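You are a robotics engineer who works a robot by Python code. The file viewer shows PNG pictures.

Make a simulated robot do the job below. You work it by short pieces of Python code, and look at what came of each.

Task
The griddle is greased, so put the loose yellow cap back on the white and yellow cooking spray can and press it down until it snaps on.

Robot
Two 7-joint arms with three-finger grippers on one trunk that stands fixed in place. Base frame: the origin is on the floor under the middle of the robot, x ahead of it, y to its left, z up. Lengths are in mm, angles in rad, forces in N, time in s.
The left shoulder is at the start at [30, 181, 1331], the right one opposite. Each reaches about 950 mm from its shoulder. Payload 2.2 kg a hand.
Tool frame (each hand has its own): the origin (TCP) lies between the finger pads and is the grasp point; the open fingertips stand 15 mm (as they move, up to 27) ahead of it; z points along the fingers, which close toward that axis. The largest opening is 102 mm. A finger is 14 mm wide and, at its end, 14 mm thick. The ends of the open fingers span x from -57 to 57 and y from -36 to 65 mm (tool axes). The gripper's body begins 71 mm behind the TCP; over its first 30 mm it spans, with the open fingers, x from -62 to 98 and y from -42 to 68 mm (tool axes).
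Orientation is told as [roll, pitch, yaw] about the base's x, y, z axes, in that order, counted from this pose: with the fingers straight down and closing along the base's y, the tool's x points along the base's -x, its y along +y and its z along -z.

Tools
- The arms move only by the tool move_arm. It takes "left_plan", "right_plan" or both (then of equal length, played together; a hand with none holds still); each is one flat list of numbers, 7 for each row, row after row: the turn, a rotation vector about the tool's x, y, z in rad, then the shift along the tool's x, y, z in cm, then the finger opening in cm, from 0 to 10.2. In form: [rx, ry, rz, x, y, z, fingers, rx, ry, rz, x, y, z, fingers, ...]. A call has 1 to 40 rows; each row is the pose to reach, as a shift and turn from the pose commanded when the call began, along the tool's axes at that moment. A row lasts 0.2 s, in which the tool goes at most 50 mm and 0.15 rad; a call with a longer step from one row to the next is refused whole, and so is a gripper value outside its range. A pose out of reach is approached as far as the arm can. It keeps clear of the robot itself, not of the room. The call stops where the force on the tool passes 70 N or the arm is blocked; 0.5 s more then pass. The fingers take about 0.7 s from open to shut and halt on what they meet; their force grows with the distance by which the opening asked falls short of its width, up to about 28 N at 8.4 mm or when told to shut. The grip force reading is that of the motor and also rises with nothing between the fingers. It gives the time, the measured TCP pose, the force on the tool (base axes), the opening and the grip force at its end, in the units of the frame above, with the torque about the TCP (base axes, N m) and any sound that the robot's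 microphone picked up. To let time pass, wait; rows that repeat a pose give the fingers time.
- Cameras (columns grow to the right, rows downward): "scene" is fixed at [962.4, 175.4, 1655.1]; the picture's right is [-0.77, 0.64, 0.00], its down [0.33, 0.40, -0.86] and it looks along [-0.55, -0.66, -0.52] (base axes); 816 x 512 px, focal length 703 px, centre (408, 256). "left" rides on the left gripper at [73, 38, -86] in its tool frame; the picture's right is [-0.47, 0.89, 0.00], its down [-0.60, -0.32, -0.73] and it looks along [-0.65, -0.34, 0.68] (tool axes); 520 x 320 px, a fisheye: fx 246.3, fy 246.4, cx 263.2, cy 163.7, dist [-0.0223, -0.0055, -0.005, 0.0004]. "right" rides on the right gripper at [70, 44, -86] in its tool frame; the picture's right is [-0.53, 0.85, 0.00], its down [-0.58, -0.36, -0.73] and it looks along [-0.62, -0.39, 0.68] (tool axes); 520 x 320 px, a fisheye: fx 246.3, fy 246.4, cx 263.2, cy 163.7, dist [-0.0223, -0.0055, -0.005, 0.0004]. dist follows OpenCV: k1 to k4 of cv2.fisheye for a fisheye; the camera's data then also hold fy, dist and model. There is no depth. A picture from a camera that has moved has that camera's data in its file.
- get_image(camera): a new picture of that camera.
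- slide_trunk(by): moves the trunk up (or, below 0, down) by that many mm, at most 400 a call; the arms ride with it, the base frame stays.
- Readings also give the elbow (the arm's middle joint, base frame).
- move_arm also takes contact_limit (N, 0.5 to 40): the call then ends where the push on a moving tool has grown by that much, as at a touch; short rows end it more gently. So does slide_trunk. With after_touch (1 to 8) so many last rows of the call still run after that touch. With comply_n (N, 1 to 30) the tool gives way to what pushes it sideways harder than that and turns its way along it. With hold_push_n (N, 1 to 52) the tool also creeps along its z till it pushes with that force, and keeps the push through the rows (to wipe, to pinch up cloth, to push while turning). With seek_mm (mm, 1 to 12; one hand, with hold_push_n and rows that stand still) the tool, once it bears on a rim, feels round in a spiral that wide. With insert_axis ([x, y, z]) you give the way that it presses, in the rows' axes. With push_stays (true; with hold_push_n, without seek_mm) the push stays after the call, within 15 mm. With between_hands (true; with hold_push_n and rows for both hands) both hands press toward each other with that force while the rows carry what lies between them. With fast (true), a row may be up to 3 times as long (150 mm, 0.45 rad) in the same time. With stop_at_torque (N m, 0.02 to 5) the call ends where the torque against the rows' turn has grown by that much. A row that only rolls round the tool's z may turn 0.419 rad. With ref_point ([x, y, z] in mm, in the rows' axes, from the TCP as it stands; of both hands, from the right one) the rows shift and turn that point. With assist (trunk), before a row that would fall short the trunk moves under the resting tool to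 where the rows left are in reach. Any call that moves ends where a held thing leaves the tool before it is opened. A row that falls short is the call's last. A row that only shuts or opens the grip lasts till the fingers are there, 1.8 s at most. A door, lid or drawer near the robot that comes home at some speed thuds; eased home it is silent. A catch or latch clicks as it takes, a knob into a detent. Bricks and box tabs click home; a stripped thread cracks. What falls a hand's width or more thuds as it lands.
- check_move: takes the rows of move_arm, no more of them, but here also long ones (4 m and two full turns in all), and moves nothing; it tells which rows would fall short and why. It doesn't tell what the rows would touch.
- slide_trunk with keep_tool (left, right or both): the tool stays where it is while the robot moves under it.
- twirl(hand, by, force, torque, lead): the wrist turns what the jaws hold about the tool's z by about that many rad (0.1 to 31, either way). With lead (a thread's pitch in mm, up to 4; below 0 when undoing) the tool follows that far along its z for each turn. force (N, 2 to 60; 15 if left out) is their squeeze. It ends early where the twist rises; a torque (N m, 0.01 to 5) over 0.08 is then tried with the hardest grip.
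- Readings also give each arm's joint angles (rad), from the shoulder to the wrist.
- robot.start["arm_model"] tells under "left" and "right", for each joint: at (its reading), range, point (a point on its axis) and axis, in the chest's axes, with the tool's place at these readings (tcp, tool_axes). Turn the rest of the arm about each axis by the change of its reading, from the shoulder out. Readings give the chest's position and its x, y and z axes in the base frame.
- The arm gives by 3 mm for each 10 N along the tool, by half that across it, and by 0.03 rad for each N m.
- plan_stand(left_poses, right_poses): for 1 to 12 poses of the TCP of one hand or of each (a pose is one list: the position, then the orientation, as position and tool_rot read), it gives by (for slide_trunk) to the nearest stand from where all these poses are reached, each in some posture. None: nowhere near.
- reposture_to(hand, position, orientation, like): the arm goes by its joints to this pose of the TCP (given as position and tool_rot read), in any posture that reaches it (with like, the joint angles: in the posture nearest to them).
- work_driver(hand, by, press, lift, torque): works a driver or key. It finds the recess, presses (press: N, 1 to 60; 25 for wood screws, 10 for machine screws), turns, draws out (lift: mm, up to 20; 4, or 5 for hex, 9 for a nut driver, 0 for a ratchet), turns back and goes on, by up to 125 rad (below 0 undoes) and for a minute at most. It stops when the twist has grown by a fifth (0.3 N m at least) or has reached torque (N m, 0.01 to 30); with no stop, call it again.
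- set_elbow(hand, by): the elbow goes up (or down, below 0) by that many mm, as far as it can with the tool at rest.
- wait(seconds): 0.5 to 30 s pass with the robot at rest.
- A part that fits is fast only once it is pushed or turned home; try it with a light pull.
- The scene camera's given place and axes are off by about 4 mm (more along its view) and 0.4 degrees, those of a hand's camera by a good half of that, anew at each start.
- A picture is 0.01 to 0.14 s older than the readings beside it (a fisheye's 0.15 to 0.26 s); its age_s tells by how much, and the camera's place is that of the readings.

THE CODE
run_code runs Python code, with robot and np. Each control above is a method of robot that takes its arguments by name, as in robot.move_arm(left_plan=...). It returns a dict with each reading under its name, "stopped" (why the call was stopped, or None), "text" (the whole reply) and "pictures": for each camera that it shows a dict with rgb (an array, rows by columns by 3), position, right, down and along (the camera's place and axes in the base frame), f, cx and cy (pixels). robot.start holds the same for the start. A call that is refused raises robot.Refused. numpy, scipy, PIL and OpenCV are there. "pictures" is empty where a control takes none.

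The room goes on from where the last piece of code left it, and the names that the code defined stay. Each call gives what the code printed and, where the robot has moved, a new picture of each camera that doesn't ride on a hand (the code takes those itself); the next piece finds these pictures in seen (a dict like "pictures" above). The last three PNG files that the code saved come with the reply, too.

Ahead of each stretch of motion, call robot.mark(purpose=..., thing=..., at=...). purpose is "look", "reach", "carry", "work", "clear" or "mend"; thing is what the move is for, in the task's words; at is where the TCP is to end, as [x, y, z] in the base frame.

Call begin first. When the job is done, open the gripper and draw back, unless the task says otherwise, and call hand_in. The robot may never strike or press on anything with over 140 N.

Request:
begin()

```text
The code runs in /workdir/runs/start0.
clock: 0.0
left_position: [622.2, -19.3, 1286.8]
left_tool_rot: [-0.001, 0.0, -0.002]
left_force: [0.0, 0.1, 0.0]
left_ft_torque: [0.01, 0.04, -0.03]
left_gripper_width: 99.8
left_gripper_force: 0.1
left_joint angles: [-0.401, 0.932, -0.155, 1.225, -0.333, 1.293, 0.518]
left_elbow: [314.3, 143.8, 1578.2]
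right_position: [453.4, -507.5, 1203.9]
right_tool_rot: [0.001, 0.002, -0.002]
right_force: [0.3, 0.5, 0.3]
right_ft_torque: [0.02, 0.04, 0.03]
right_gripper_width: 99.6
right_gripper_force: 0.1
right_joint angles: [0.569, 0.243, 0.265, 1.515, -0.361, 0.953, -0.384]
right_elbow: [172.2, -377.9, 1608.3]
trunk travel left (down, up): [-415.0, 125.0]
chest position: [3.6, -1.6, 1328.2]
chest axes: [[1.0, 0.0002, -0.0033], [-0.0002, 1.0, 0.0017], [0.0033, -0.0017, 1.0]]
at 0 s; pictures: scene
```

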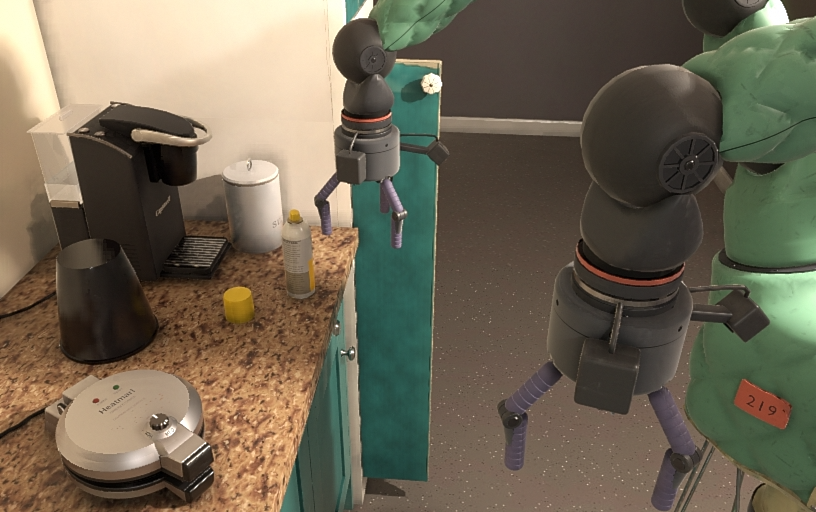

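```python
from PIL import Image
import cv2
s=robot.start
print(s.keys())
print(s['text'] if 'text' in s else '')
sc=s['pictures']['scene']
print({k:v for k,v in sc.items() if k!='rgb'})
Image.fromarray(sc['rgb']).crop((200,190,360,340)).resize((960,900),Image.BICUBIC).save('sc.png')
r=robot.get_image(camera='right')
l=robot.get_image(camera='left')
print(r.keys())
for n,x in (('right',r),('left',l)):
    p=x['pictures'][n]
    print({k:v for k,v in p.items() if k!='rgb'})
    Image.fromarray(p['rgb']).resize((1040,640),Image.BICUBIC).save(n+'.png')
print(s['arm_model'])
```

```text
dict_keys(['stopped', 'text', 'clock', 'left_position', 'left_tool_rot', 'left_force', 'left_ft_torque', 'left_gripper_width', 'left_gripper_force', 'left_joint angles', 'left_elbow', 'right_position', 'right_tool_rot', 'right_force', 'right_ft_torque', 'right_gripper_width', 'right_gripper_force', 'right_joint angles', 'right_elbow', 'trunk travel left (down, up)', 'chest position', 'chest axes', 'pictures', 'arm_model'])
clock: 0.0
left_position: [622.2, -19.3, 1286.8]
left_tool_rot: [-0.001, 0.0, -0.002]
left_force: [0.0, 0.1, 0.0]
left_ft_torque: [0.01, 0.04, -0.03]
left_gripper_width: 99.8
left_gripper_force: 0.1
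left_joint angles: [-0.401, 0.932, -0.155, 1.225, -0.333, 1.293, 0.518]
left_elbow: [314.3, 143.8, 1578.2]
right_position: [453.4, -507.5, 1203.9]
right_tool_rot: [0.001, 0.002, -0.002]
right_force: [0.3, 0.5, 0.3]
right_ft_torque: [0.02, 0.04, 0.03]
right_gripper_width: 99.6
right_gripper_force: 0.1
right_joint angles: [0.569, 0.243, 0.265, 1.515, -0.361, 0.953, -0.384]
right_elbow: [172.2, -377.9, 1608.3]
trunk travel left (down, up): [-415.0, 125.0]
chest position: [3.6, -1.6, 1328.2]
chest axes: [[1.0, 0.0002, -0.0033], [-0.0002, 1.0, 0.0017], [0.0033, -0.0017, 1.0]]
{'position': array([ 962.4,  175.4, 1655.1]), 'right': array([-0.7665,  0.6422,  0.    ]), 'down': array([ 0.3311,  0.3952, -0.8568]), 'along': array([-0.5503, -0.6568, -0.5156]), 'f': 703.4, 'cx': 408.0, 'cy': 256.0, 'age_s': 0.112}
dict_keys(['stopped', 'text', 'taken', 'pictures'])
{'position': array([ 385. , -463.1, 1288. ]), 'right': array([5.327e-01, 8.463e-01, 4.000e-04]), 'down': array([ 0.5786, -0.3645,  0.7296]), 'along': array([ 0.6176, -0.3884, -0.6838]), 'f': 246.3, 'cx': 263.2, 'cy': 163.7, 'fy': 246.4, 'dist': array([-0.0223, -0.0055, -0.005 ,  0.0004]), 'model': 'fisheye', 'age_s': 0.178}
{'position': array([ 550.8,   18.9, 1371.8]), 'right': array([ 0.4644,  0.8856, -0.0017]), 'down': array([ 0.6054, -0.316 ,  0.7305]), 'along': array([ 0.6464, -0.3404, -0.6829]), 'f': 246.3, 'cx': 263.2, 'cy': 163.7, 'fy': 246.4, 'dist': array([-0.0223, -0.0055, -0.005 ,  0.0004]), 'model': 'fisheye', 'age_s': 0.197}
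{'left': {'at': [-0.40125, 0.9327, -0.15533, 1.22505, -0.33388, 1.29294, 0.51766], 'range': [[-2.25147, 2.25147], [-1.46608, 2.05949], [-0.45379, 1.65806], [0.03491, 2.56563], [-2.86234, 2.86234], [-2.00713, 2.00713], [-3.00197, 3.00197]], 'point': [[26.1, 125.9, -156.1], [25.6, 183.6, 1.1], [163.6, 166.9, 126.5], [309.0, 145.6, 248.5], [416.1, 98.8, 253.5], [612.8, -13.3, 190.5], [613.2, -13.5, 120.5]], 'axis': [[-0.0031, 0.3445, 0.9388], [0.3916, 0.8642, -0.3159], [0.3916, 0.8642, -0.3159], [0.3916, 0.8642, -0.3159], [-0.837, 0.4772, 0.2679], [0.4953, 0.8687, -0.0002], [-0.0056, 0.0034, 1.0]], 'slides': [False, False, False, False, False, False, False], 'tcp': [614.1, -14.1, -38.0], 'tool_axes': [[-1.0, 0.0005, -0.0056], [0.0005, 1.0, -0.0034], [0.0056, -0.0034, -1.0]]}, 'right': {'at': [0.56898, 0.24312, 0.26581, 1.51495, -0.36128, 0.95295, -0.3831], 'range': [[-2.25147, 2.25147], [-1.46608, 2.05949], [-0.45379, 1.65806], [0.03491, 2.56563], [-2.86234, 2.86234], [-2.00713, 2.00713], [-3.00197, 3.00197]], 'point': [[26.1, -121.8, -155.7], [25.6, -178.9, 1.7], [63.0, -263.7, 164.4], [167.4, -376.2, 278.1], [265.3, -430.1, 243.7], [443.8, -502.0, 108.8], [444.2, -502.2, 38.8]], 'axis': [[0.0031, 0.3413, -0.94], [0.5378, 0.7919, 0.2893], [0.5378, 0.7919, 0.2893], [0.5378, 0.7919, 0.2893], [0.7594, -0.3059, -0.5742], [0.3737, 0.9276, 0.0], [0.0057, -0.0023, -1.0]], 'slides': [False, False, False, False, False, False, False], 'tcp': [445.1, -502.6, -119.7], 'tool_axes': [[-1.0, -0.0001, -0.0057], [-0.0001, 1.0, -0.0023], [0.0057, -0.0023, -1.0]]}}
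at 0 s; pictures: sc.png, right.png, left.png
```

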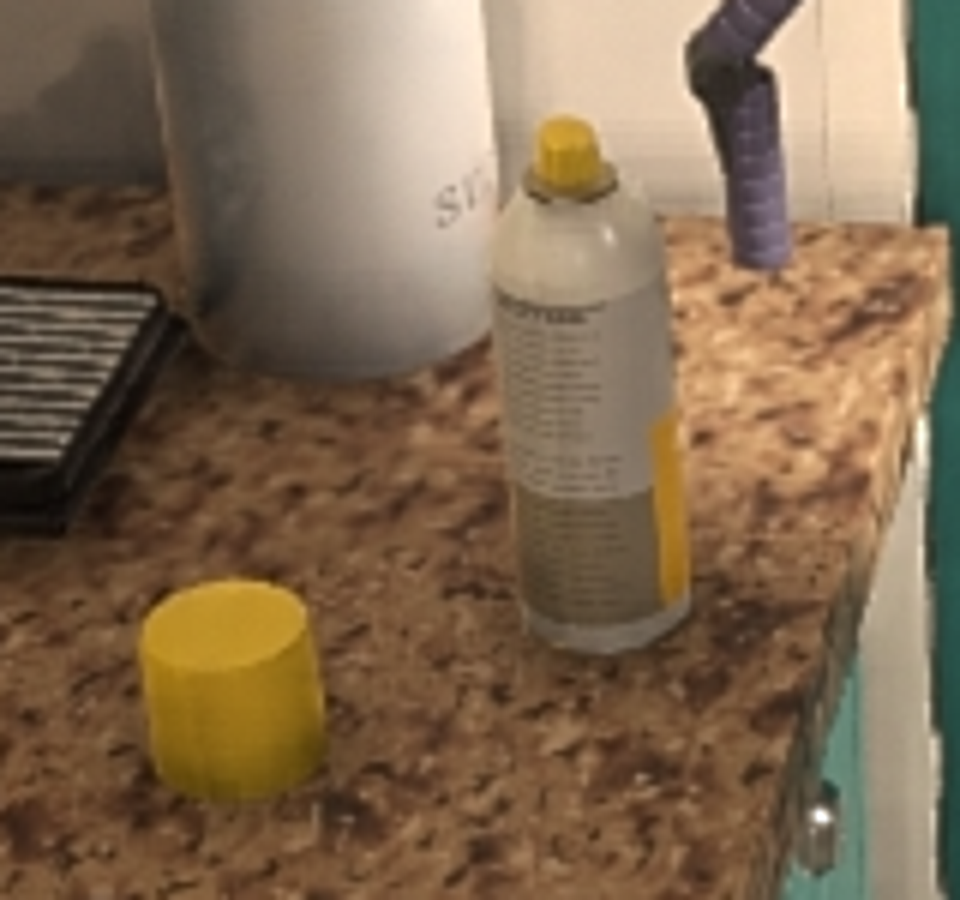

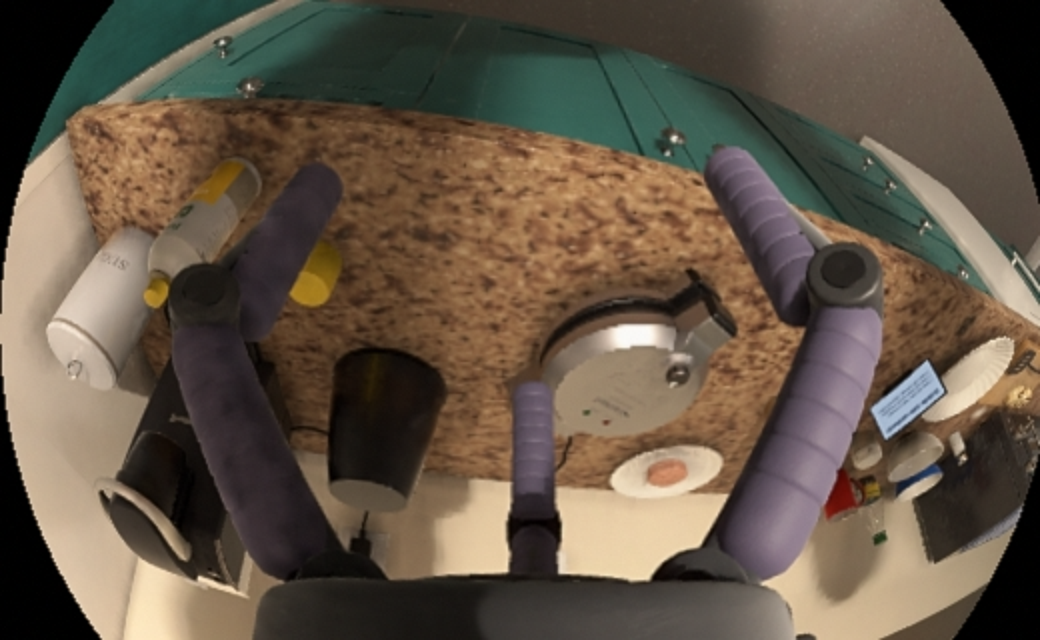

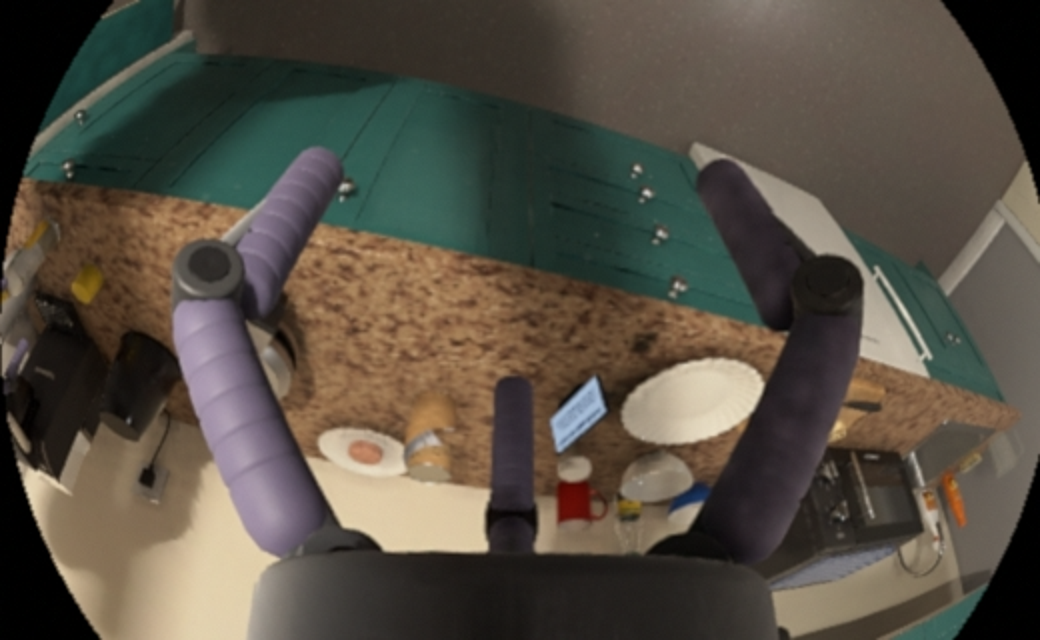

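```python
R0=r['pictures']['right'];L0=l['pictures']['left'];S0=sc
def ray(p,u,v):
    if p.get('model')=='fisheye':
        K=np.array([[p['f'],0,p['cx']],[0,p['fy'],p['cy']],[0,0,1.]])
        x=(u-p['cx'])/p['f'];y=(v-p['cy'])/p['fy']
        td=np.hypot(x,y);t=td;k=p['dist']
        for _ in range(30):
            t=td/(1+k[0]*t**2+k[1]*t**4+k[2]*t**6+k[3]*t**8)
        d=np.array([np.sin(t)*x/td,np.sin(t)*y/td,np.cos(t)])
    else:
        d=np.array([(u-p['cx'])/p['f'],(v-p['cy'])/p['f'],1.])
    w=d[0]*p['right']+d[1]*p['down']+d[2]*p['along']
    return np.array(p['position'],float),w/np.linalg.norm(w)
def proj(p,P):
    P=np.atleast_2d(P)-p['position']
    x=P@p['right'];y=P@p['down'];z=P@p['along']
    if p.get('model')=='fisheye':
        rr=np.hypot(x,y);t=np.arctan2(rr,z);k=p['dist']
        td=t*(1+k[0]*t**2+k[1]*t**4+k[2]*t**6+k[3]*t**8)
        return np.c_[p['cx']+p['f']*td*x/rr,p['cy']+p['fy']*td*y/rr]
    return np.c_[p['cx']+p['f']*x/z,p['cy']+p['f']*y/z]
def tri(rays):
    A=np.zeros((3,3));b=np.zeros(3)
    for o,d in rays:
        M=np.eye(3)-np.outer(d,d);A+=M;b+=M@o
    P=np.linalg.solve(A,b)
    return P,[np.linalg.norm(np.cross(P-o,d)) for o,d in rays]
def onz(p,u,v,z):
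    o,d=ray(p,u,v);return o+d*(z-o[2])/d[2]
def crop(p,box,k,name,pts=None):
    im=Image.fromarray(p['rgb']).crop(box).resize(((box[2]-box[0])*k,(box[3]-box[1])*k),Image.BICUBIC)
    a=np.array(im)
    if pts is not None:
        for u,v in pts:
            cv2.circle(a,(int((u+.5-box[0])*k),int((v+.5-box[1])*k)),1,(255,0,0),-1)
    Image.fromarray(a).save(name)
crop(R0,(55,65,185,170),8,'right.png')
crop(L0,(0,95,80,175),10,'left.png')
print('nozzle',tri([ray(S0,200+566/6-.5,190+130/6-.5),ray(R0,76,148)]))
print('captop',tri([ray(S0,200+226/6-.5,190+626/6-.5),ray(R0,155,143)]))
```

```text
nozzle (array([ 399.78498643, -812.25875158, 1072.46042719]), [np.float64(3.061328038625608), np.float64(3.061328038625853)])
captop (array([ 528.58873066, -810.43606053,  949.93687398]), [np.float64(4.712972655440479), np.float64(4.7129726554402795)])
at 0 s; pictures: right.png, left.png
```

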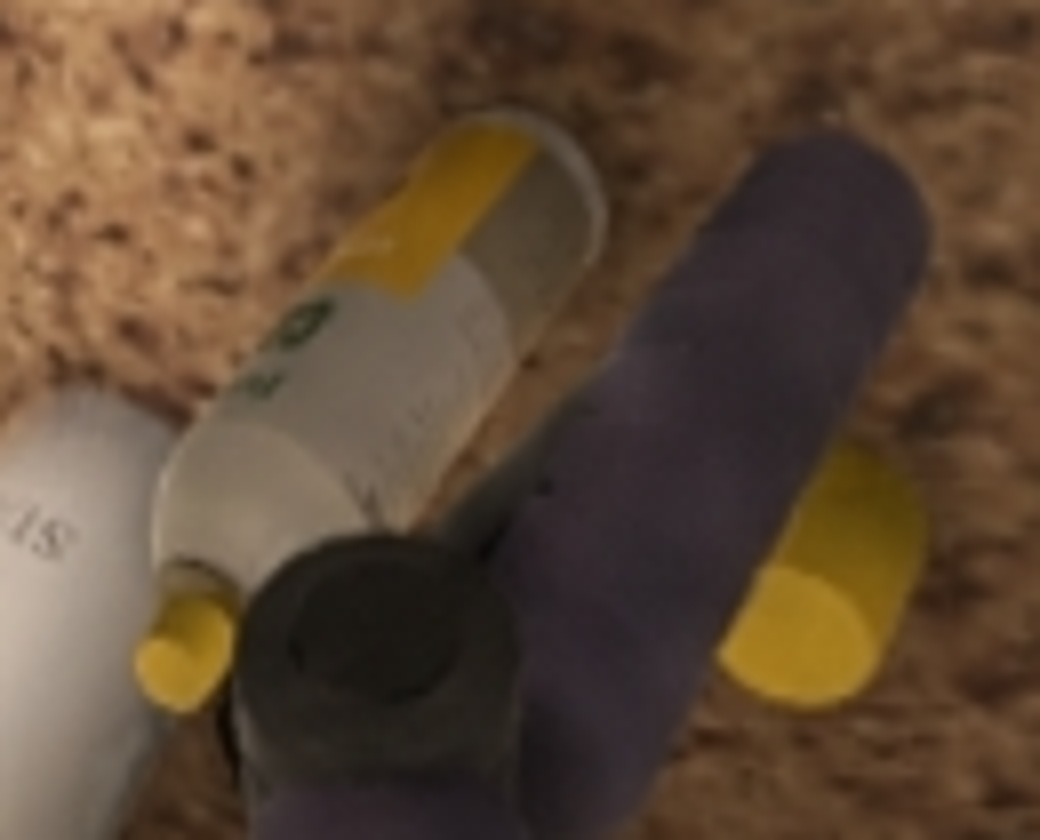

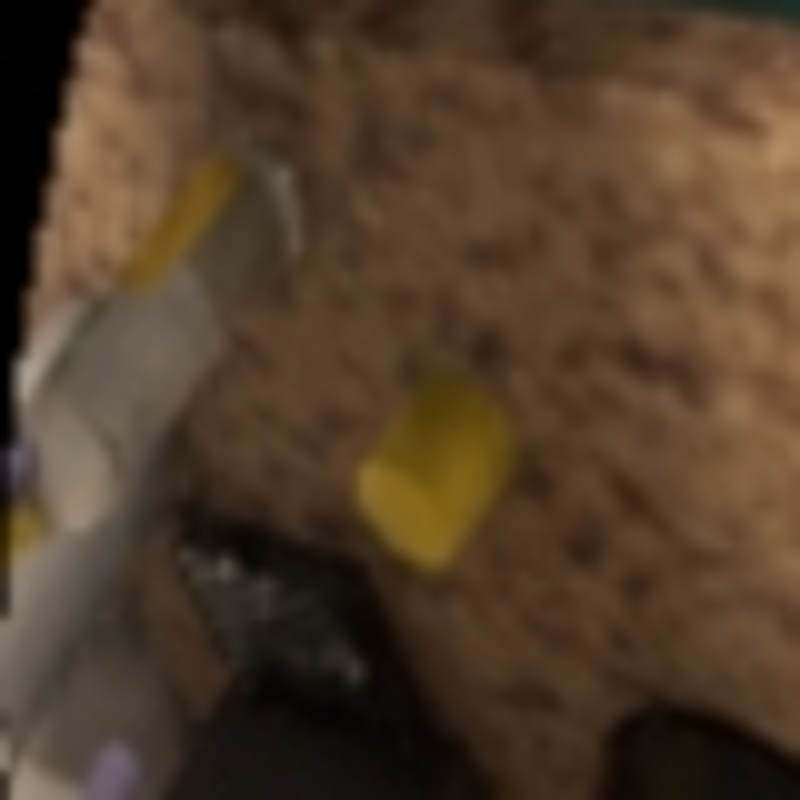

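```python
def sp(x,y): return (200+x/6-.5,190+y/6-.5)
def rp(x,y): return (55+x/8-.5,65+y/8-.5)
print('captop',tri([ray(S0,*sp(226,626)),ray(R0,*rp(797,636)),ray(L0,39.7,146)]))
print('captop',tri([ray(R0,*rp(797,636)),ray(L0,39.7,146)]))
print('nozzle',tri([ray(S0,*sp(566,128)),ray(R0,*rp(172,675))]))
for z in (900,910,920):
    print(z,'canbottom',onz(S0,*sp(607,612),z),onz(S0,*sp(607,655),z),onz(S0,*sp(522,615),z),onz(S0,*sp(692,605),z),onz(R0,*rp(515,200),z))
    print('cap',onz(S0,*sp(240,800),z),onz(S0,*sp(152,760),z),onz(S0,*sp(326,745),z))
print(onz(S0,*sp(140,635),950),onz(S0,*sp(310,615),950))
z=905
for n,uv in dict(corner=(358,229),edge=(330,338),edge2=(277,510),jar=(257,252),drip=(229,243),drip2=(213,277),drip3=(163,277),vase=(110,362),vaseR=(158,328),waffle=(130,500)).items():
    print(n,onz(S0,*uv,z))
print('jar top',tri([ray(S0,249,160),ray(R0,36,189)]))
print('coffee handle',tri([ray(S0,211,137),ray(R0,48,242)]))
print('vase top',tri([ray(S0,90,252),ray(R0,183,247)]))
```

```text
captop (array([ 527.34744726, -811.68265201,  951.40362273]), [np.float64(3.5202469063503186), np.float64(3.8052197562552794), np.float64(2.352634751278714)])
captop (array([ 524.84942877, -801.88255004,  956.75183726]), [np.float64(1.0879346329935555), np.float64(1.087934632993496)])
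nozzle (array([ 400.50583851, -811.08062241, 1074.11983961]), [np.float64(2.7833605275333895), np.float64(2.783360527533499)])
900 canbottom [ 399.45798114 -817.5187979   900.        ] [ 412.60442675 -796.89017168  900.        ] [ 421.22475362 -833.51603903  900.        ] [ 376.3667388  -803.41718058  900.        ] [ 400.16502325 -811.32990169  900.        ]
cap [ 538.40545361 -802.40842083  900.        ] [ 549.02826072 -837.8648906   900.        ] [ 504.63121415 -810.81594522  900.        ]
910 canbottom [ 406.91317937 -804.3692972   910.        ] [ 419.88552294 -784.01386163  910.        ] [ 428.39168841 -820.15468241  910.        ] [ 384.12774081 -790.45443153  910.        ] [ 399.77417213 -802.35490422  910.        ]
cap [ 544.0205317  -789.45903107  910.        ] [ 554.50265801 -824.44594092  910.        ] [ 510.69357392 -797.75521226  910.        ]
920 canbottom [ 414.36837761 -791.2197965   920.        ] [ 427.16661913 -771.13755158  920.        ] [ 435.55862321 -806.79332578  920.        ] [ 391.88874281 -777.49168248  920.        ] [ 399.38332102 -793.37990675  920.        ]
cap [ 549.63560979 -776.50964131  920.        ] [ 559.9770553  -811.02699123  920.        ] [ 516.75593368 -784.69447931  920.        ]
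[ 549.47390326 -830.31012295  950.        ] [ 505.58638459 -807.36680551  950.        ]
corner [ 172.18970934 -939.73000479  905.        ]
edge [ 442.36778564 -655.69550258  905.        ]
edge2 [ 700.55649807 -400.76719933  905.        ]
jar [ 393.08176825 -995.01200703  905.        ]
drip [  420.0301693  -1066.64430736   905.        ]
drip2 [ 507.88487712 -965.36451486  905.        ]
drip3 [  583.40408447 -1028.63709798   905.        ]
vase [ 758.01371387 -836.01238821  905.        ]
vaseR [ 659.05148496 -874.70645817  905.        ]
waffle [ 840.11629677 -538.441762    905.        ]
jar top (array([  370.624903  , -1024.48969862,  1094.1769614 ]), [np.float64(1.907413115762956), np.float64(1.9074131157626963)])
coffee handle (array([  447.7543283 , -1008.07211869,  1175.82454054]), [np.float64(6.237433255827615), np.float64(6.237433255827379)])
vase top (array([ 728.11422754, -904.73616812, 1069.29242806]), [np.float64(4.174391196231855), np.float64(4.174391196231362)])
at 0 s; pictures: none, as the robot has not moved
```

```python
from scipy.spatial.transform import Rotation as Rot, Slerp
D=np.diag([-1.,1,-1])
def rpy2R(e): return Rot.from_euler('xyz',e).as_matrix()@D
def R2rpy(R): return Rot.from_matrix(R@D).as_euler('xyz')
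def toolR(az,tilt):
    # far finger (tool 210deg) points to azimuth az; tool z leans toward az by tilt
    yaw=az-np.radians(-30)
    a=np.array([np.cos(az),np.sin(az),0]);ax=np.cross([0,0,-1.],a)
    return Rot.from_rotvec(ax*tilt).as_matrix()@Rot.from_euler('z',yaw).as_matrix()@D
sh=np.array([29.2,-180.5,1330])
cap=np.array([526.5,-807,953]);can=np.array([400,-808,1075.])
azc=np.arctan2(*(cap-sh)[[1,0]]);azn=np.arctan2(*(can-sh)[[1,0]])
print(np.degrees([azc,azn]))
am=s['arm_model']['right'];pp=np.array(am['point'])
print(np.linalg.norm(np.diff(pp,axis=0),axis=1),np.linalg.norm(pp[5]-pp[3]))
for t in (0,10,15,18,20,22,24,26,28,30,35):
    R=toolR(azc,np.radians(t))
    p1=cap+[0,0,-20]-R[:,2]*15; p2=can+[0,0,-10]-R[:,2]*15
    a=robot.plan_stand(right_poses=[list(p1)+list(R2rpy(R))])
    b=robot.plan_stand(right_poses=[list(p2)+list(R2rpy(R))])
    print(t,a['text'],'|',b['text'])
crop(S0,(300,110,460,260),6,'sc.png')
crop(S0,(480,250,780,512),4,'sc2.png')
```

```text
[-51.55833461 -59.42046551]
[167.43780935 187.24606805 191.00602085 116.93151842 235.01036147
  70.00142856] 347.68533187352034
0 by: None | by: None
10 by: None | by: 0.0
15 by: None | by: 0.0
18 by: None | by: 0.0
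20 by: None | by: 0.0
22 by: None | by: 0.0
24 by: None | by: 0.0
26 by: None | by: 0.0
28 by: -100.0 | by: 0.0
30 by: -100.0 | by: 0.0
35 by: -200.0 | by: 0.0
at 0 s; pictures: scene, sc.png, sc2.png
```

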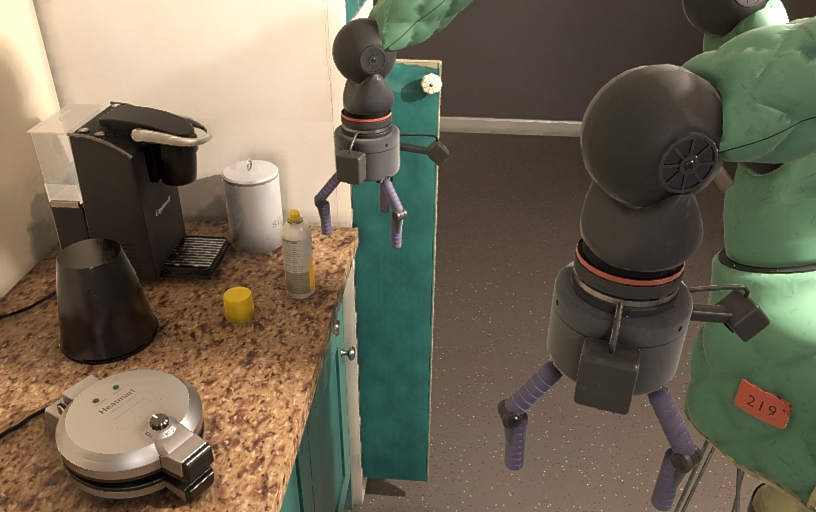

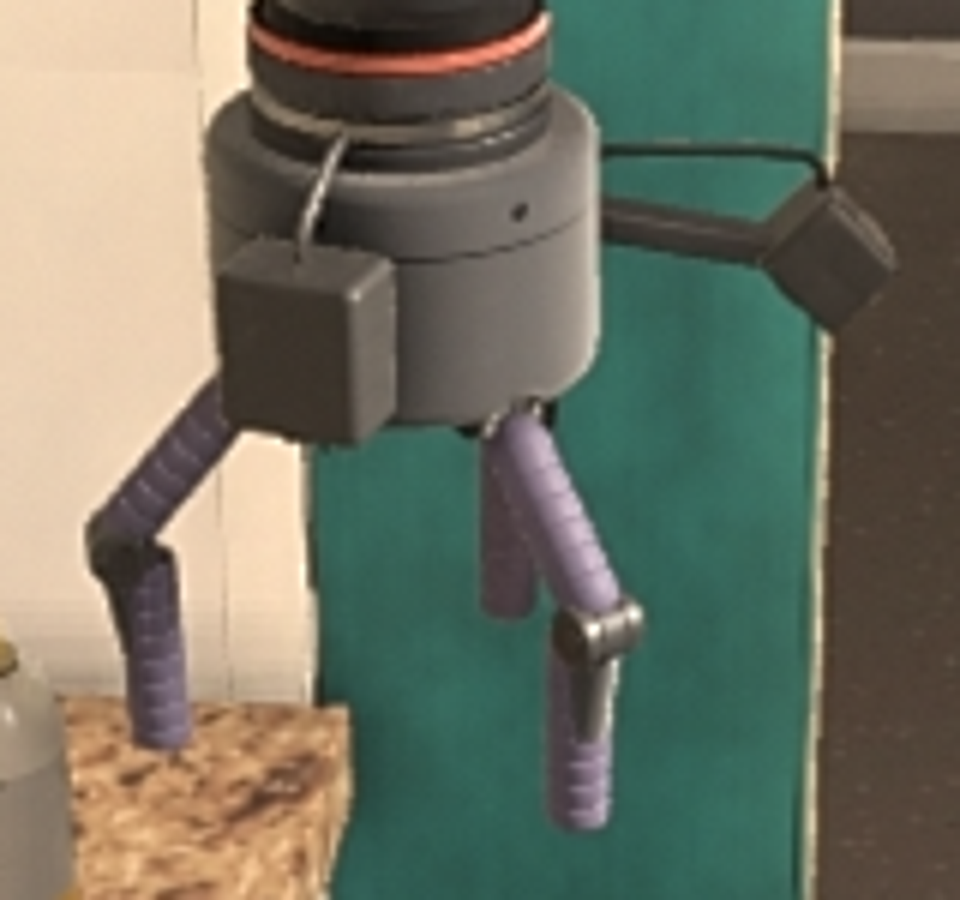

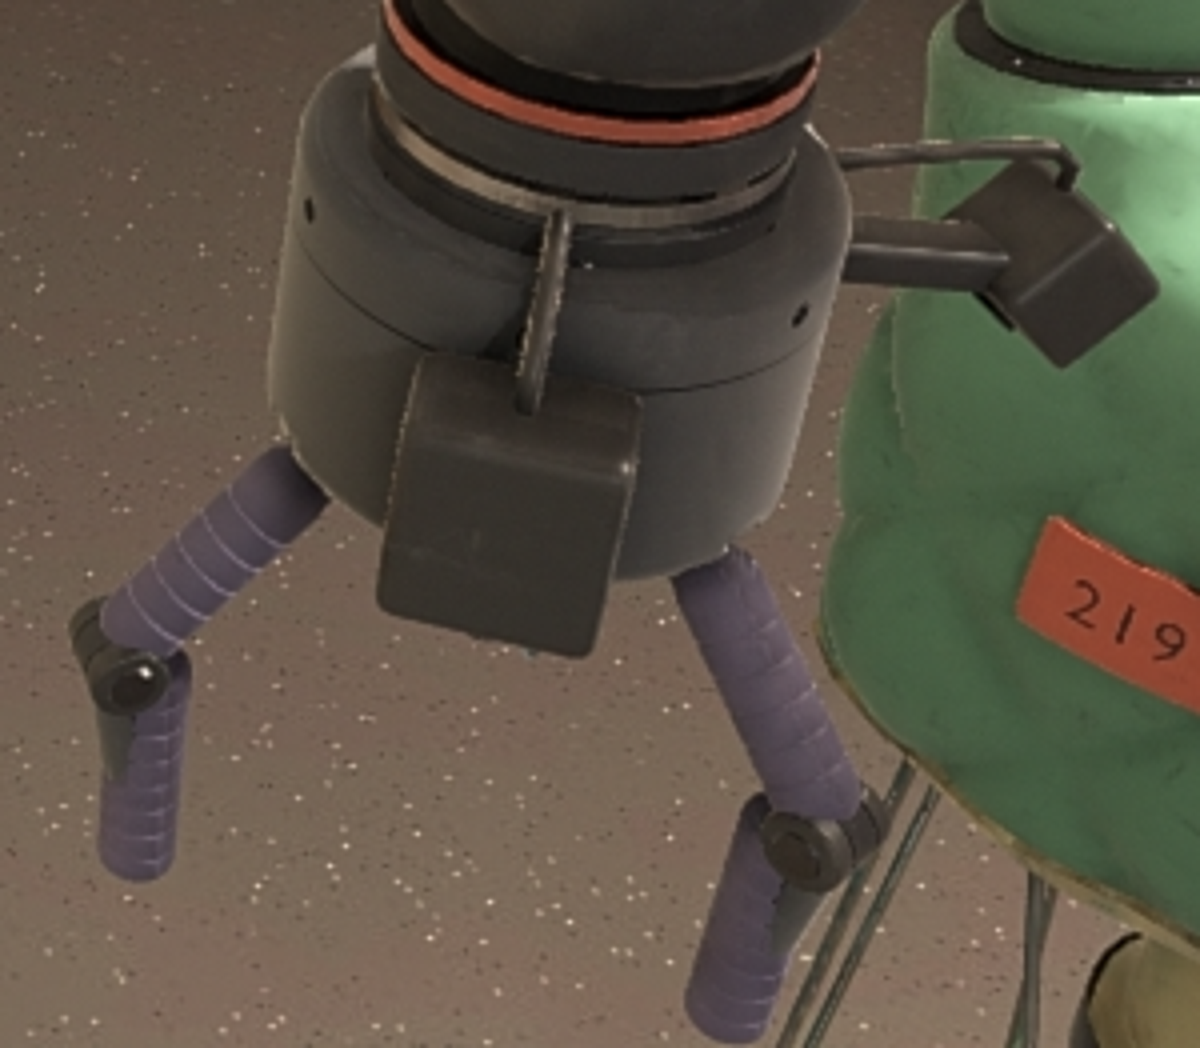

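```python
Pc=np.array(s['right_position']);Rc=rpy2R(s['right_tool_rot'])
def row(P,R,g,P0=None,Ra=None):
    P0=Pc if P0 is None else P0; Ra=Rc if Ra is None else Ra
    return list(Rot.from_matrix(Ra.T@R).as_rotvec())+list(Ra.T@(P-P0)/10)+[g/10]
for dz in (0,100,150,200):
  for t in (18,20,22,24,26,28,30):
    R=toolR(azc,np.radians(t))
    p1=cap+[0,0,-20+dz]-R[:,2]*15
    c=robot.check_move(right_plan=row(p1,R,90))
    print(dz,t,c['text'][:260].replace('\n',' | '))
```

```text
0 18 right hand would fall short: row 1 (row 1: the arm is stretched; short by 21.0 mm and 0.017 rad; the last pose is in reach with the trunk moved by -100.0 mm; with assist the robot looks for a place from which the rows are in reach)
0 20 right hand would fall short: row 1 (row 1: the arm is stretched; short by 10.0 mm and 0.017 rad; the last pose is in reach with the trunk moved by -50.0 mm; with assist the robot looks for a place from which the rows are in reach)
0 22 every row is in reach
0 24 every row is in reach
0 26 every row is in reach
0 28 every row is in reach
0 30 every row is in reach
100 18 every row is in reach
100 20 every row is in reach
100 22 every row is in reach
100 24 every row is in reach
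100 26 every row is in reach
100 28 every row is in reach
100 30 every row is in reach
150 18 every row is in reach
150 20 every row is in reach
150 22 every row is in reach
150 24 every row is in reach
150 26 every row is in reach
150 28 every row is in reach
150 30 every row is in reach
200 18 every row is in reach
200 20 every row is in reach
200 22 every row is in reach
200 24 every row is in reach
200 26 every row is in reach
200 28 every row is in reach
200 30 every row is in reach
at 0 s; pictures: scene
```

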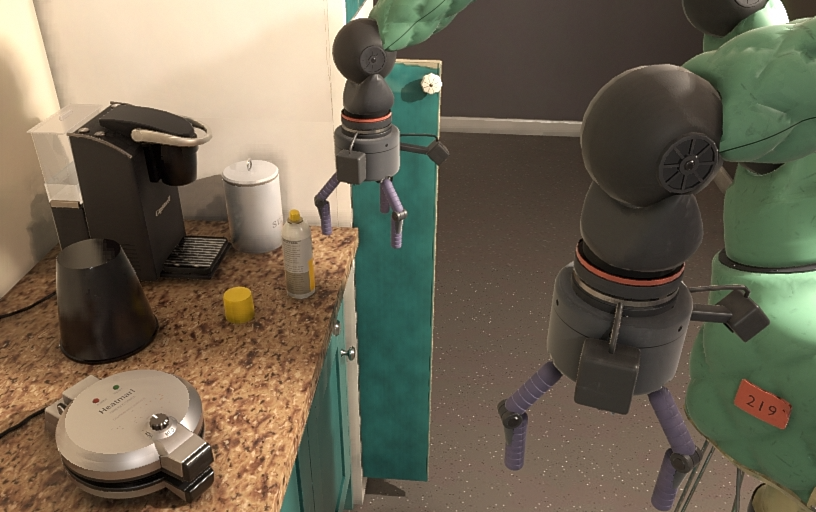

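```python
for dz in (100,150,200):
  for t in (0,8,12,14,16,17):
    R=toolR(azc,np.radians(t))
    p1=cap+[0,0,-20+dz]-R[:,2]*15
    c=robot.check_move(right_plan=row(p1,R,90))
    w=p1-R[:,2]*228.5
    print(dz,t,round(np.linalg.norm(w-sh)),c['text'][35:200].replace('\n',' | '))
for dz in (0,100,150):
  for t in (0,4,8,12,16,20):
   for h in (-10,50):
    R=toolR(azn,np.radians(t))
    p1=can+[0,0,h+dz]-R[:,2]*15
    c=robot.check_move(right_plan=row(p1,R,90))
    w=p1-R[:,2]*228.5
    print('can',dz,t,h,round(np.linalg.norm(w-sh)),c['text'][:120].replace('\n',' | '))
```

```text
100 0 802 (row 1: the arm is stretched; short by 87.0 mm and 0.087 rad; no clear posture reaches the last pose from here; with assist the robot looks for a place from which th
100 8 768 (row 1: the arm is stretched; short by 51.0 mm and 0.052 rad; no clear posture reaches the last pose from here; it does with the tool turned by [-0.471, -0.209, -0.0
100 12 752 (row 1: the arm is stretched; short by 31.0 mm and 0.035 rad; no clear posture reaches the last pose from here; it does with the tool turned by [-0.192, -0.489, 0.05
100 14 743 (row 1: the arm is stretched; short by 20.0 mm and 0.017 rad; no clear posture reaches the last pose from here; it does with the tool turned by [-0.192, -0.489, 0.07
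100 16 735 (row 1: the arm is stretched; short by 9.0 mm and 0.017 rad; no clear posture reaches the last pose from here; it does with the tool turned by [-0.192, -0.471, 0.07]
100 17 732 
150 0 800 (row 1: the arm is stretched; short by 82.0 mm and 0.087 rad; no clear posture reaches the last pose from here; with assist the robot looks for a place from which th
150 8 766 (row 1: the arm is stretched; short by 48.0 mm and 0.052 rad; no clear posture reaches the last pose from here; it does with the tool turned by [-0.192, -0.489, 0.03
150 12 749 (row 1: the arm is stretched; short by 28.0 mm and 0.035 rad; no clear posture reaches the last pose from here; it does with the tool turned by [-0.192, -0.489, 0.05
150 14 741 (row 1: the arm is stretched; short by 16.0 mm and 0.017 rad; no clear posture reaches the last pose from here; it does with the tool turned by [-0.192, -0.489, 0.07
150 16 733 (row 1: the arm is stretched; short by 5.0 mm and 0.0 rad; no clear posture reaches the last pose from here; it does with the tool turned by [-0.192, -0.471, 0.07] r
150 17 729 
200 0 801 (row 1: the arm is stretched; short by 82.0 mm and 0.087 rad; no clear posture reaches the last pose from here; with assist the robot looks for a place from which th
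200 8 767 (row 1: the arm is stretched; short by 48.0 mm and 0.052 rad; no clear posture reaches the last pose from here; it does with the tool turned by [-0.192, -0.489, 0.03
200 12 750 (row 1: the arm is stretched; short by 29.0 mm and 0.035 rad; no clear posture reaches the last pose from here; it does with the tool turned by [-0.192, -0.489, 0.05
200 14 742 (row 1: the arm is stretched; short by 18.0 mm and 0.017 rad; no clear posture reaches the last pose from here; it does with the tool turned by [-0.192, -0.489, 0.07
200 16 734 (row 1: the arm is stretched; short by 6.0 mm and 0.0 rad; no clear posture reaches the last pose from here; it does with the tool turned by [-0.192, -0.471, 0.07] r
200 17 730 
can 0 0 -10 729 every row is in reach
can 0 0 50 730 every row is in reach
can 0 4 -10 712 every row is in reach
can 0 4 50 713 every row is in reach
can 0 8 -10 695 every row is in reach
can 0 8 50 696 every row is in reach
can 0 12 -10 679 every row is in reach
can 0 12 50 679 every row is in reach
can 0 16 -10 662 every row is in reach
can 0 16 50 662 every row is in reach
can 0 20 -10 647 every row is in reach
can 0 20 50 646 every row is in reach
can 100 0 -10 733 every row is in reach
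can 100 0 50 742 right hand would fall short: row 1 (row 1: the arm is stretched; short by 16.0 mm and 0.017 rad; the last pose is in rea
can 100 4 -10 716 every row is in reach
can 100 4 50 725 every row is in reach
can 100 8 -10 699 every row is in reach
can 100 8 50 708 every row is in reach
can 100 12 -10 682 every row is in reach
can 100 12 50 691 every row is in reach
can 100 16 -10 665 every row is in reach
can 100 16 50 674 every row is in reach
can 100 20 -10 649 every row is in reach
can 100 20 50 657 every row is in reach
can 150 0 -10 740 right hand would fall short: row 1 (row 1: the arm is stretched; short by 14.0 mm and 0.017 rad; the last pose is in rea
can 150 0 50 753 right hand would fall short: row 1 (row 1: the arm is stretched; short by 30.0 mm and 0.052 rad; no clear posture reache
can 150 4 -10 723 every row is in reach
can 150 4 50 736 right hand would fall short: row 1 (row 1: the arm is stretched; short by 9.0 mm and 0.017 rad; the last pose is in reac
can 150 8 -10 706 every row is in reach
can 150 8 50 719 every row is in reach
can 150 12 -10 689 every row is in reach
can 150 12 50 703 every row is in reach
can 150 16 -10 672 every row is in reach
can 150 16 50 686 every row is in reach
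can 150 20 -10 656 every row is in reach
can 150 20 50 669 every row is in reach
at 0 s; pictures: scene
```

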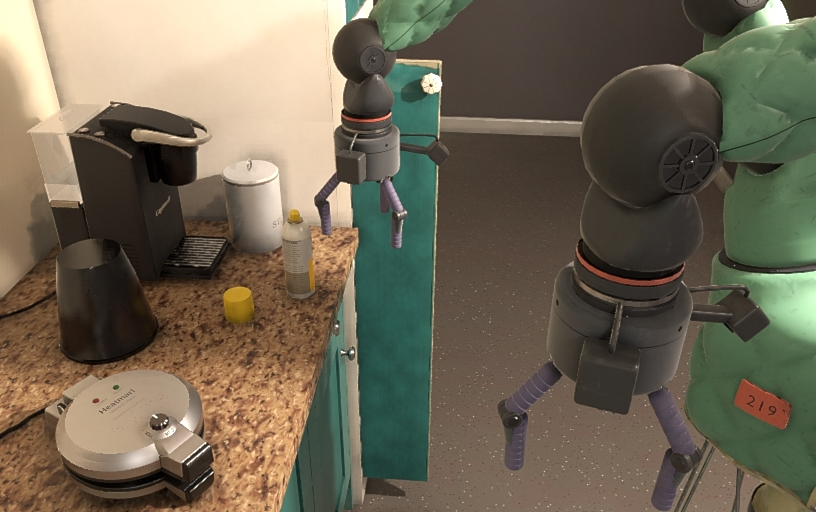

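```python
AZ=np.radians(-55);TL=np.radians(20)
RG=toolR(AZ,TL)
def handpts(g):
    pts=[];rho=g/2+7
    tip=27-57*(1-np.sqrt(1-((g/2-16)/57)**2))
    for a in np.radians([90,210,330]):
        e=np.array([np.cos(a),np.sin(a),0])
        for z in np.linspace(tip-48,tip-7,8): pts.append((*(e*rho+[0,0,z]),7))
        k=e*(rho+8)+[0,0,tip-45];b=e*31+[0,0,-75]
        for t in np.linspace(0,1,8): pts.append((*(k+(b-k)*t),11))
    for a in np.linspace(0,2*np.pi,36):
        for z in np.linspace(-71,-230,12): pts.append((50*np.cos(a),50*np.sin(a),z,1))
    pts.append((78,49,-95,24))
    return np.array(pts)
def clear(P,R,g,c=can,rad=27):
    h=handpts(g);W=h[:,:3]@R.T+P
    dr=np.maximum(np.hypot(W[:,0]-c[0],W[:,1]-c[1])-rad,0);dz=np.maximum(W[:,2]-c[2],0)
    return (np.hypot(dr,dz)-h[:,3]).min()
PG=cap+[0,0,-18]-RG[:,2]*19
PRE=PG+[-6,12,62]
P0=Pc+[0,0,-100]
def ease(n):
    t=np.arange(1,n+1)/n;return t*t*(3-2*t)
def path(P0,Ra,P1,Rb,n,g0,g1,ctrl=None):
    sl=Slerp([0,1],Rot.from_matrix([Ra,Rb]));out=[]
    for u in ease(n):
        cp=[P0]+([] if ctrl is None else list(ctrl))+[P1]
        cp=[np.array(c,float) for c in cp]
        while len(cp)>1: cp=[a+(b-a)*u for a,b in zip(cp[:-1],cp[1:])]
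        out.append((cp[0],sl(u).as_matrix(),g0+(g1-g0)*u))
    return out
pa=path(P0,Rc,PRE,RG,11,80,80,ctrl=[(505,-720,1085)])
for P,R,g in pa: print(P.round(),round(clear(P,R,g)))
print(PG,clear(PG,RG,80))
plan=sum([row(P,R,g,P0,Rc) for P,R,g in pa],[])
print(np.linalg.norm(np.diff([P0]+[p[0] for p in pa],axis=0),axis=1))
print(robot.check_move(right_plan=plan+row(PG,RG,80,P0,Rc))['text'])
```

```text
[ 456. -517. 1103.] 231
[ 462. -543. 1100.] 207
[ 471. -580. 1095.] 173
[ 481. -622. 1088.] 135
[ 491. -664. 1078.] 97
[ 499. -703. 1066.] 66
[ 506. -735. 1052.] 44
[ 511. -759. 1039.] 31
[ 514. -776. 1027.] 26
[ 516. -786. 1018.] 24
[ 517. -790. 1015.] 23
[ 522.7726808  -801.67683651  952.85415979] 26.710208799432593
[10.14656004 27.02767302 38.23567901 43.77129567 44.35333364 41.15047146
 35.49033905 28.55156169 21.08049    13.23821645  4.67586769]
every row is in reach
at 0 s; pictures: scene
```

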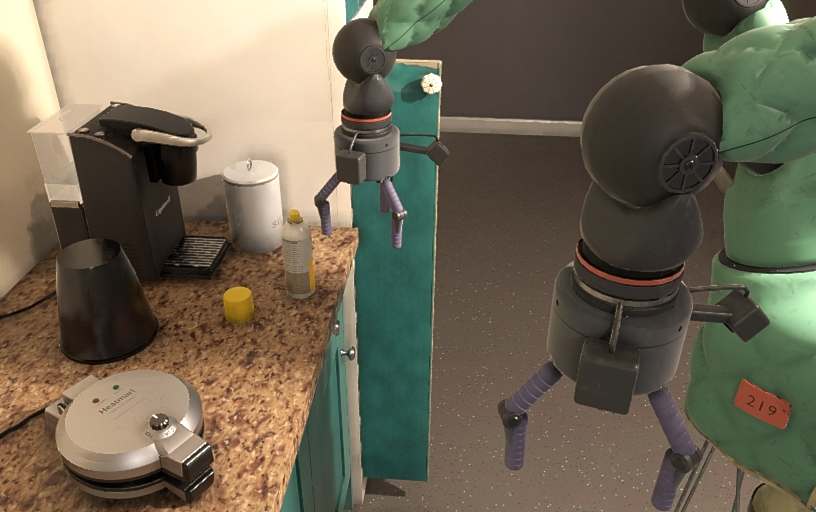

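```python
PRE=np.array([514.,-780,1012])
robot.mark(purpose='reach',thing='yellow cap',at=[float(x) for x in PG])
a=robot.slide_trunk(by=-100)
print(a['text'])
assert a['stopped'] is None
Pc=np.array(a['right_position']);Rc=rpy2R(a['right_tool_rot'])
def go(pa,**kw):
    global Pc,Rc,last
    plan=[float(x) for x in sum([row(P,R,g) for P,R,g in pa],[])]
    last=robot.move_arm(right_plan=plan,**kw)
    print('\n'.join(x for x in last['text'].split('\n') if not x.startswith('left_')))
    if last['stopped'] or 'hold_push_n' in kw:
        Pc=np.array(last['right_position']);Rc=rpy2R(last['right_tool_rot'])
    else: Pc,Rc=pa[-1][0].copy(),pa[-1][1].copy()
    print('cmd',Pc.round(1),R2rpy(Rc).round(3))
    return last
go(path(Pc,Rc,PRE,RG,11,100,80,ctrl=[(505,-715,1085)]))
R1=robot.get_image(camera='right')['pictures']['right'];st1=last
crop(R1,(0,0,520,320),2,'right.png')
```

```text
clock: 1.9
left_position: [622.5, -18.1, 1188.2]
left_tool_rot: [-0.001, 0.0, -0.002]
left_force: [0.3, -0.4, -0.9]
left_ft_torque: [0.0, 0.01, 0.02]
left_gripper_width: 99.8
left_gripper_force: 0.0
left_joint angles: [-0.401, 0.946, -0.182, 1.236, -0.333, 1.297, 0.518]
left_elbow: [313.6, 145.3, 1475.8]
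right_position: [452.2, -507.0, 1103.9]
right_tool_rot: [0.001, 0.002, -0.002]
right_force: [0.4, 0.7, -0.7]
right_ft_torque: [-0.03, -0.02, -0.01]
right_gripper_width: 99.6
right_gripper_force: 0.0
right_joint angles: [0.569, 0.25, 0.253, 1.518, -0.36, 0.956, -0.386]
right_elbow: [173.6, -379.1, 1506.8]
trunk travel left (down, up): [-315.0, 225.0]
chest position: [3.0, -1.2, 1229.0]
chest axes: [[1.0, 0.0, -0.0032], [0.0, 1.0, 0.0017], [0.0032, -0.0017, 1.0]]
clock: 5.6
right_position: [514.8, -778.4, 1013.5]
right_tool_rot: [-0.183, -0.299, -0.403]
right_force: [-0.5, -0.4, -0.1]
right_ft_torque: [0.0, 0.0, 0.0]
right_gripper_width: 77.1
right_gripper_force: 0.0
right_joint angles: [0.852, 0.85, 0.087, 0.799, -0.337, 0.803, -0.298]
right_elbow: [236.6, -473.4, 1342.7]
right joints allow a turn about the tool's z of: [3.316, -2.618]
trunk travel left (down, up): [-315.0, 225.0]
chest position: [4.6, -2.8, 1228.3]
chest axes: [[1.0, 0.0, -0.0035], [0.0, 1.0, 0.0025], [0.0035, -0.0025, 1.0]]
cmd [ 514. -780. 1012.] [-0.18  -0.301 -0.409]
at 6 s; pictures: scene, right.png
```

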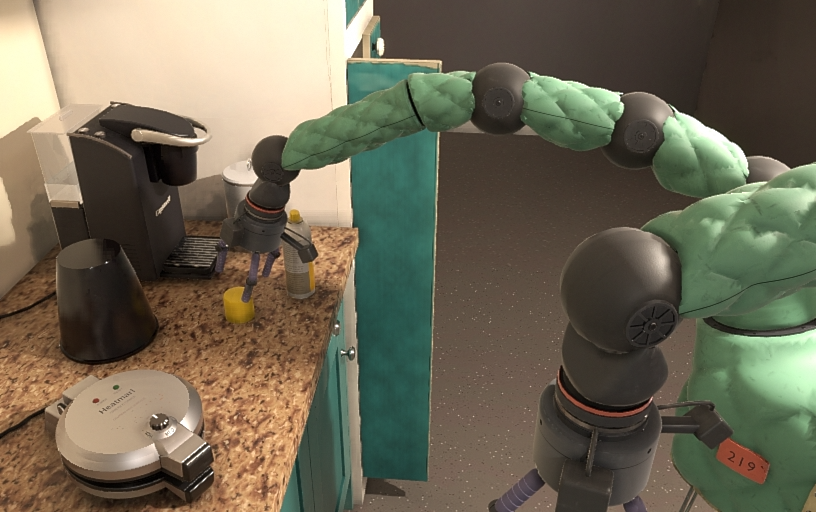

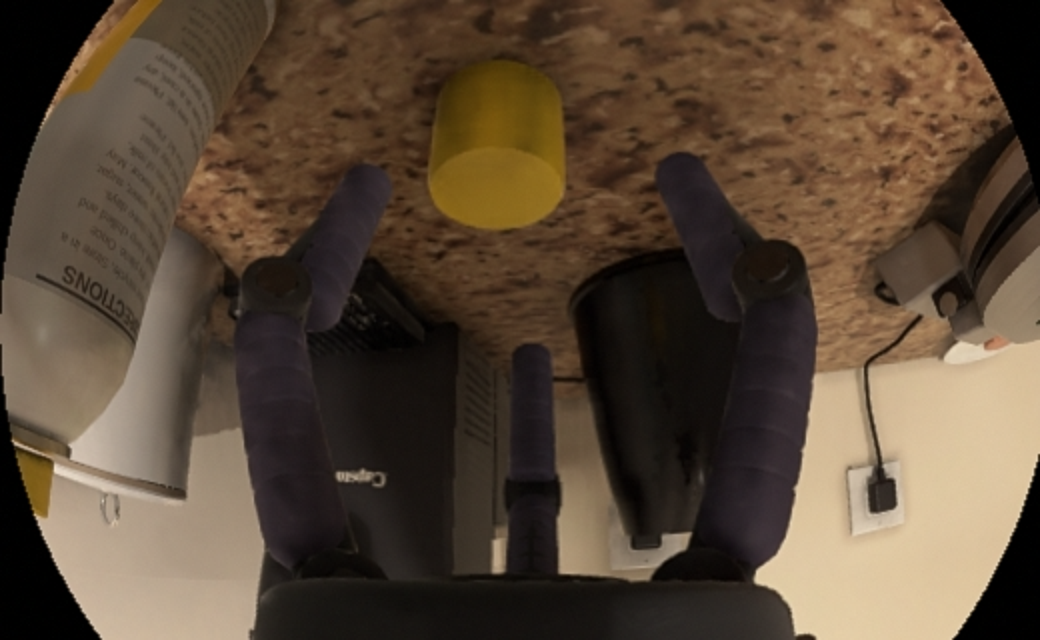

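```python
from scipy.optimize import least_squares
from scipy.spatial import ConvexHull
def avg(cam,n=4):
    ps=[robot.get_image(camera=cam)['pictures'][cam] for _ in range(n)]
    p=dict(ps[-1]);p['rgb']=np.mean([q['rgb'] for q in ps],axis=0).round().astype(np.uint8);return p
def ycont(p,box,k=8,thr=None,name=None):
    a=np.array(Image.fromarray(p['rgb']).crop(box).resize(((box[2]-box[0])*k,(box[3]-box[1])*k),Image.BICUBIC)).astype(float)
    y=(a[...,1]-0.45*a[...,0]-0.55*a[...,2])
    y=cv2.GaussianBlur(y,(0,0),k*0.5)
    loc=cv2.dilate(y,cv2.getStructuringElement(cv2.MORPH_ELLIPSE,(5*k+1,5*k+1)))
    m=((y>0.5*loc)&(y>(thr or 10))).astype(np.uint8)
    cs,_=cv2.findContours(m,cv2.RETR_EXTERNAL,cv2.CHAIN_APPROX_NONE)
    c=max(cs,key=cv2.contourArea)[:,0,:][::k]
    return (c+.5)/k-.5+box[:2]
def circ(c,rad,ax=(0,0,1),n=72):
    ax=np.array(ax,float);ax/=np.linalg.norm(ax)
    e1=np.cross(ax,[0,1,0]);e1/=np.linalg.norm(e1);e2=np.cross(ax,e1)
    t=np.linspace(0,2*np.pi,n,endpoint=False)
    return np.array(c)+rad*(np.outer(np.cos(t),e1)+np.outer(np.sin(t),e2))
def hulld(uv,pts):
    e=ConvexHull(uv).equations
    return (pts@e[:,:2].T+e[:,2]).max(1)
cR1=ycont(R1,(200,20,300,125));cS0=ycont(S0,(215,278,265,330));cR0=ycont(R0,(135,110,180,160))
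cR0=cR0[(cR0[:,0]-144.5)*26+(cR0[:,1]-146)*15>70]
def capm(x): return np.r_[circ([x[0],x[1],x[2]+x[3]],x[4]),circ(x[:3],x[5])]
def res(x):
    m=capm(x)
    return np.r_[hulld(proj(R1,m),cR1),hulld(proj(R0,m),cR0),hulld(proj(S0,m)+x[6:8],cS0),x[6:8]*0.3]
f=least_squares(res,[526,-807,905,48,25,26,0,0],loss='soft_l1',f_scale=.5);print(f.x,np.std(f.fun))
xc=f.x
crop(R1,(200,20,300,125),8,'right.png',proj(R1,capm(xc)))
crop(R0,(135,110,180,160),16,'r0.png',proj(R0,capm(xc)))
crop(R1,(0,0,150,280),4,'r1can.png')
```

```text
[ 5.23936726e+02 -8.12424868e+02  9.06469657e+02  4.53865459e+01
  2.46848162e+01  2.55008099e+01 -3.67222794e+00  3.37425553e-01] 0.6624616745861464
at 6 s; pictures: right.png, r0.png, r1can.png
```

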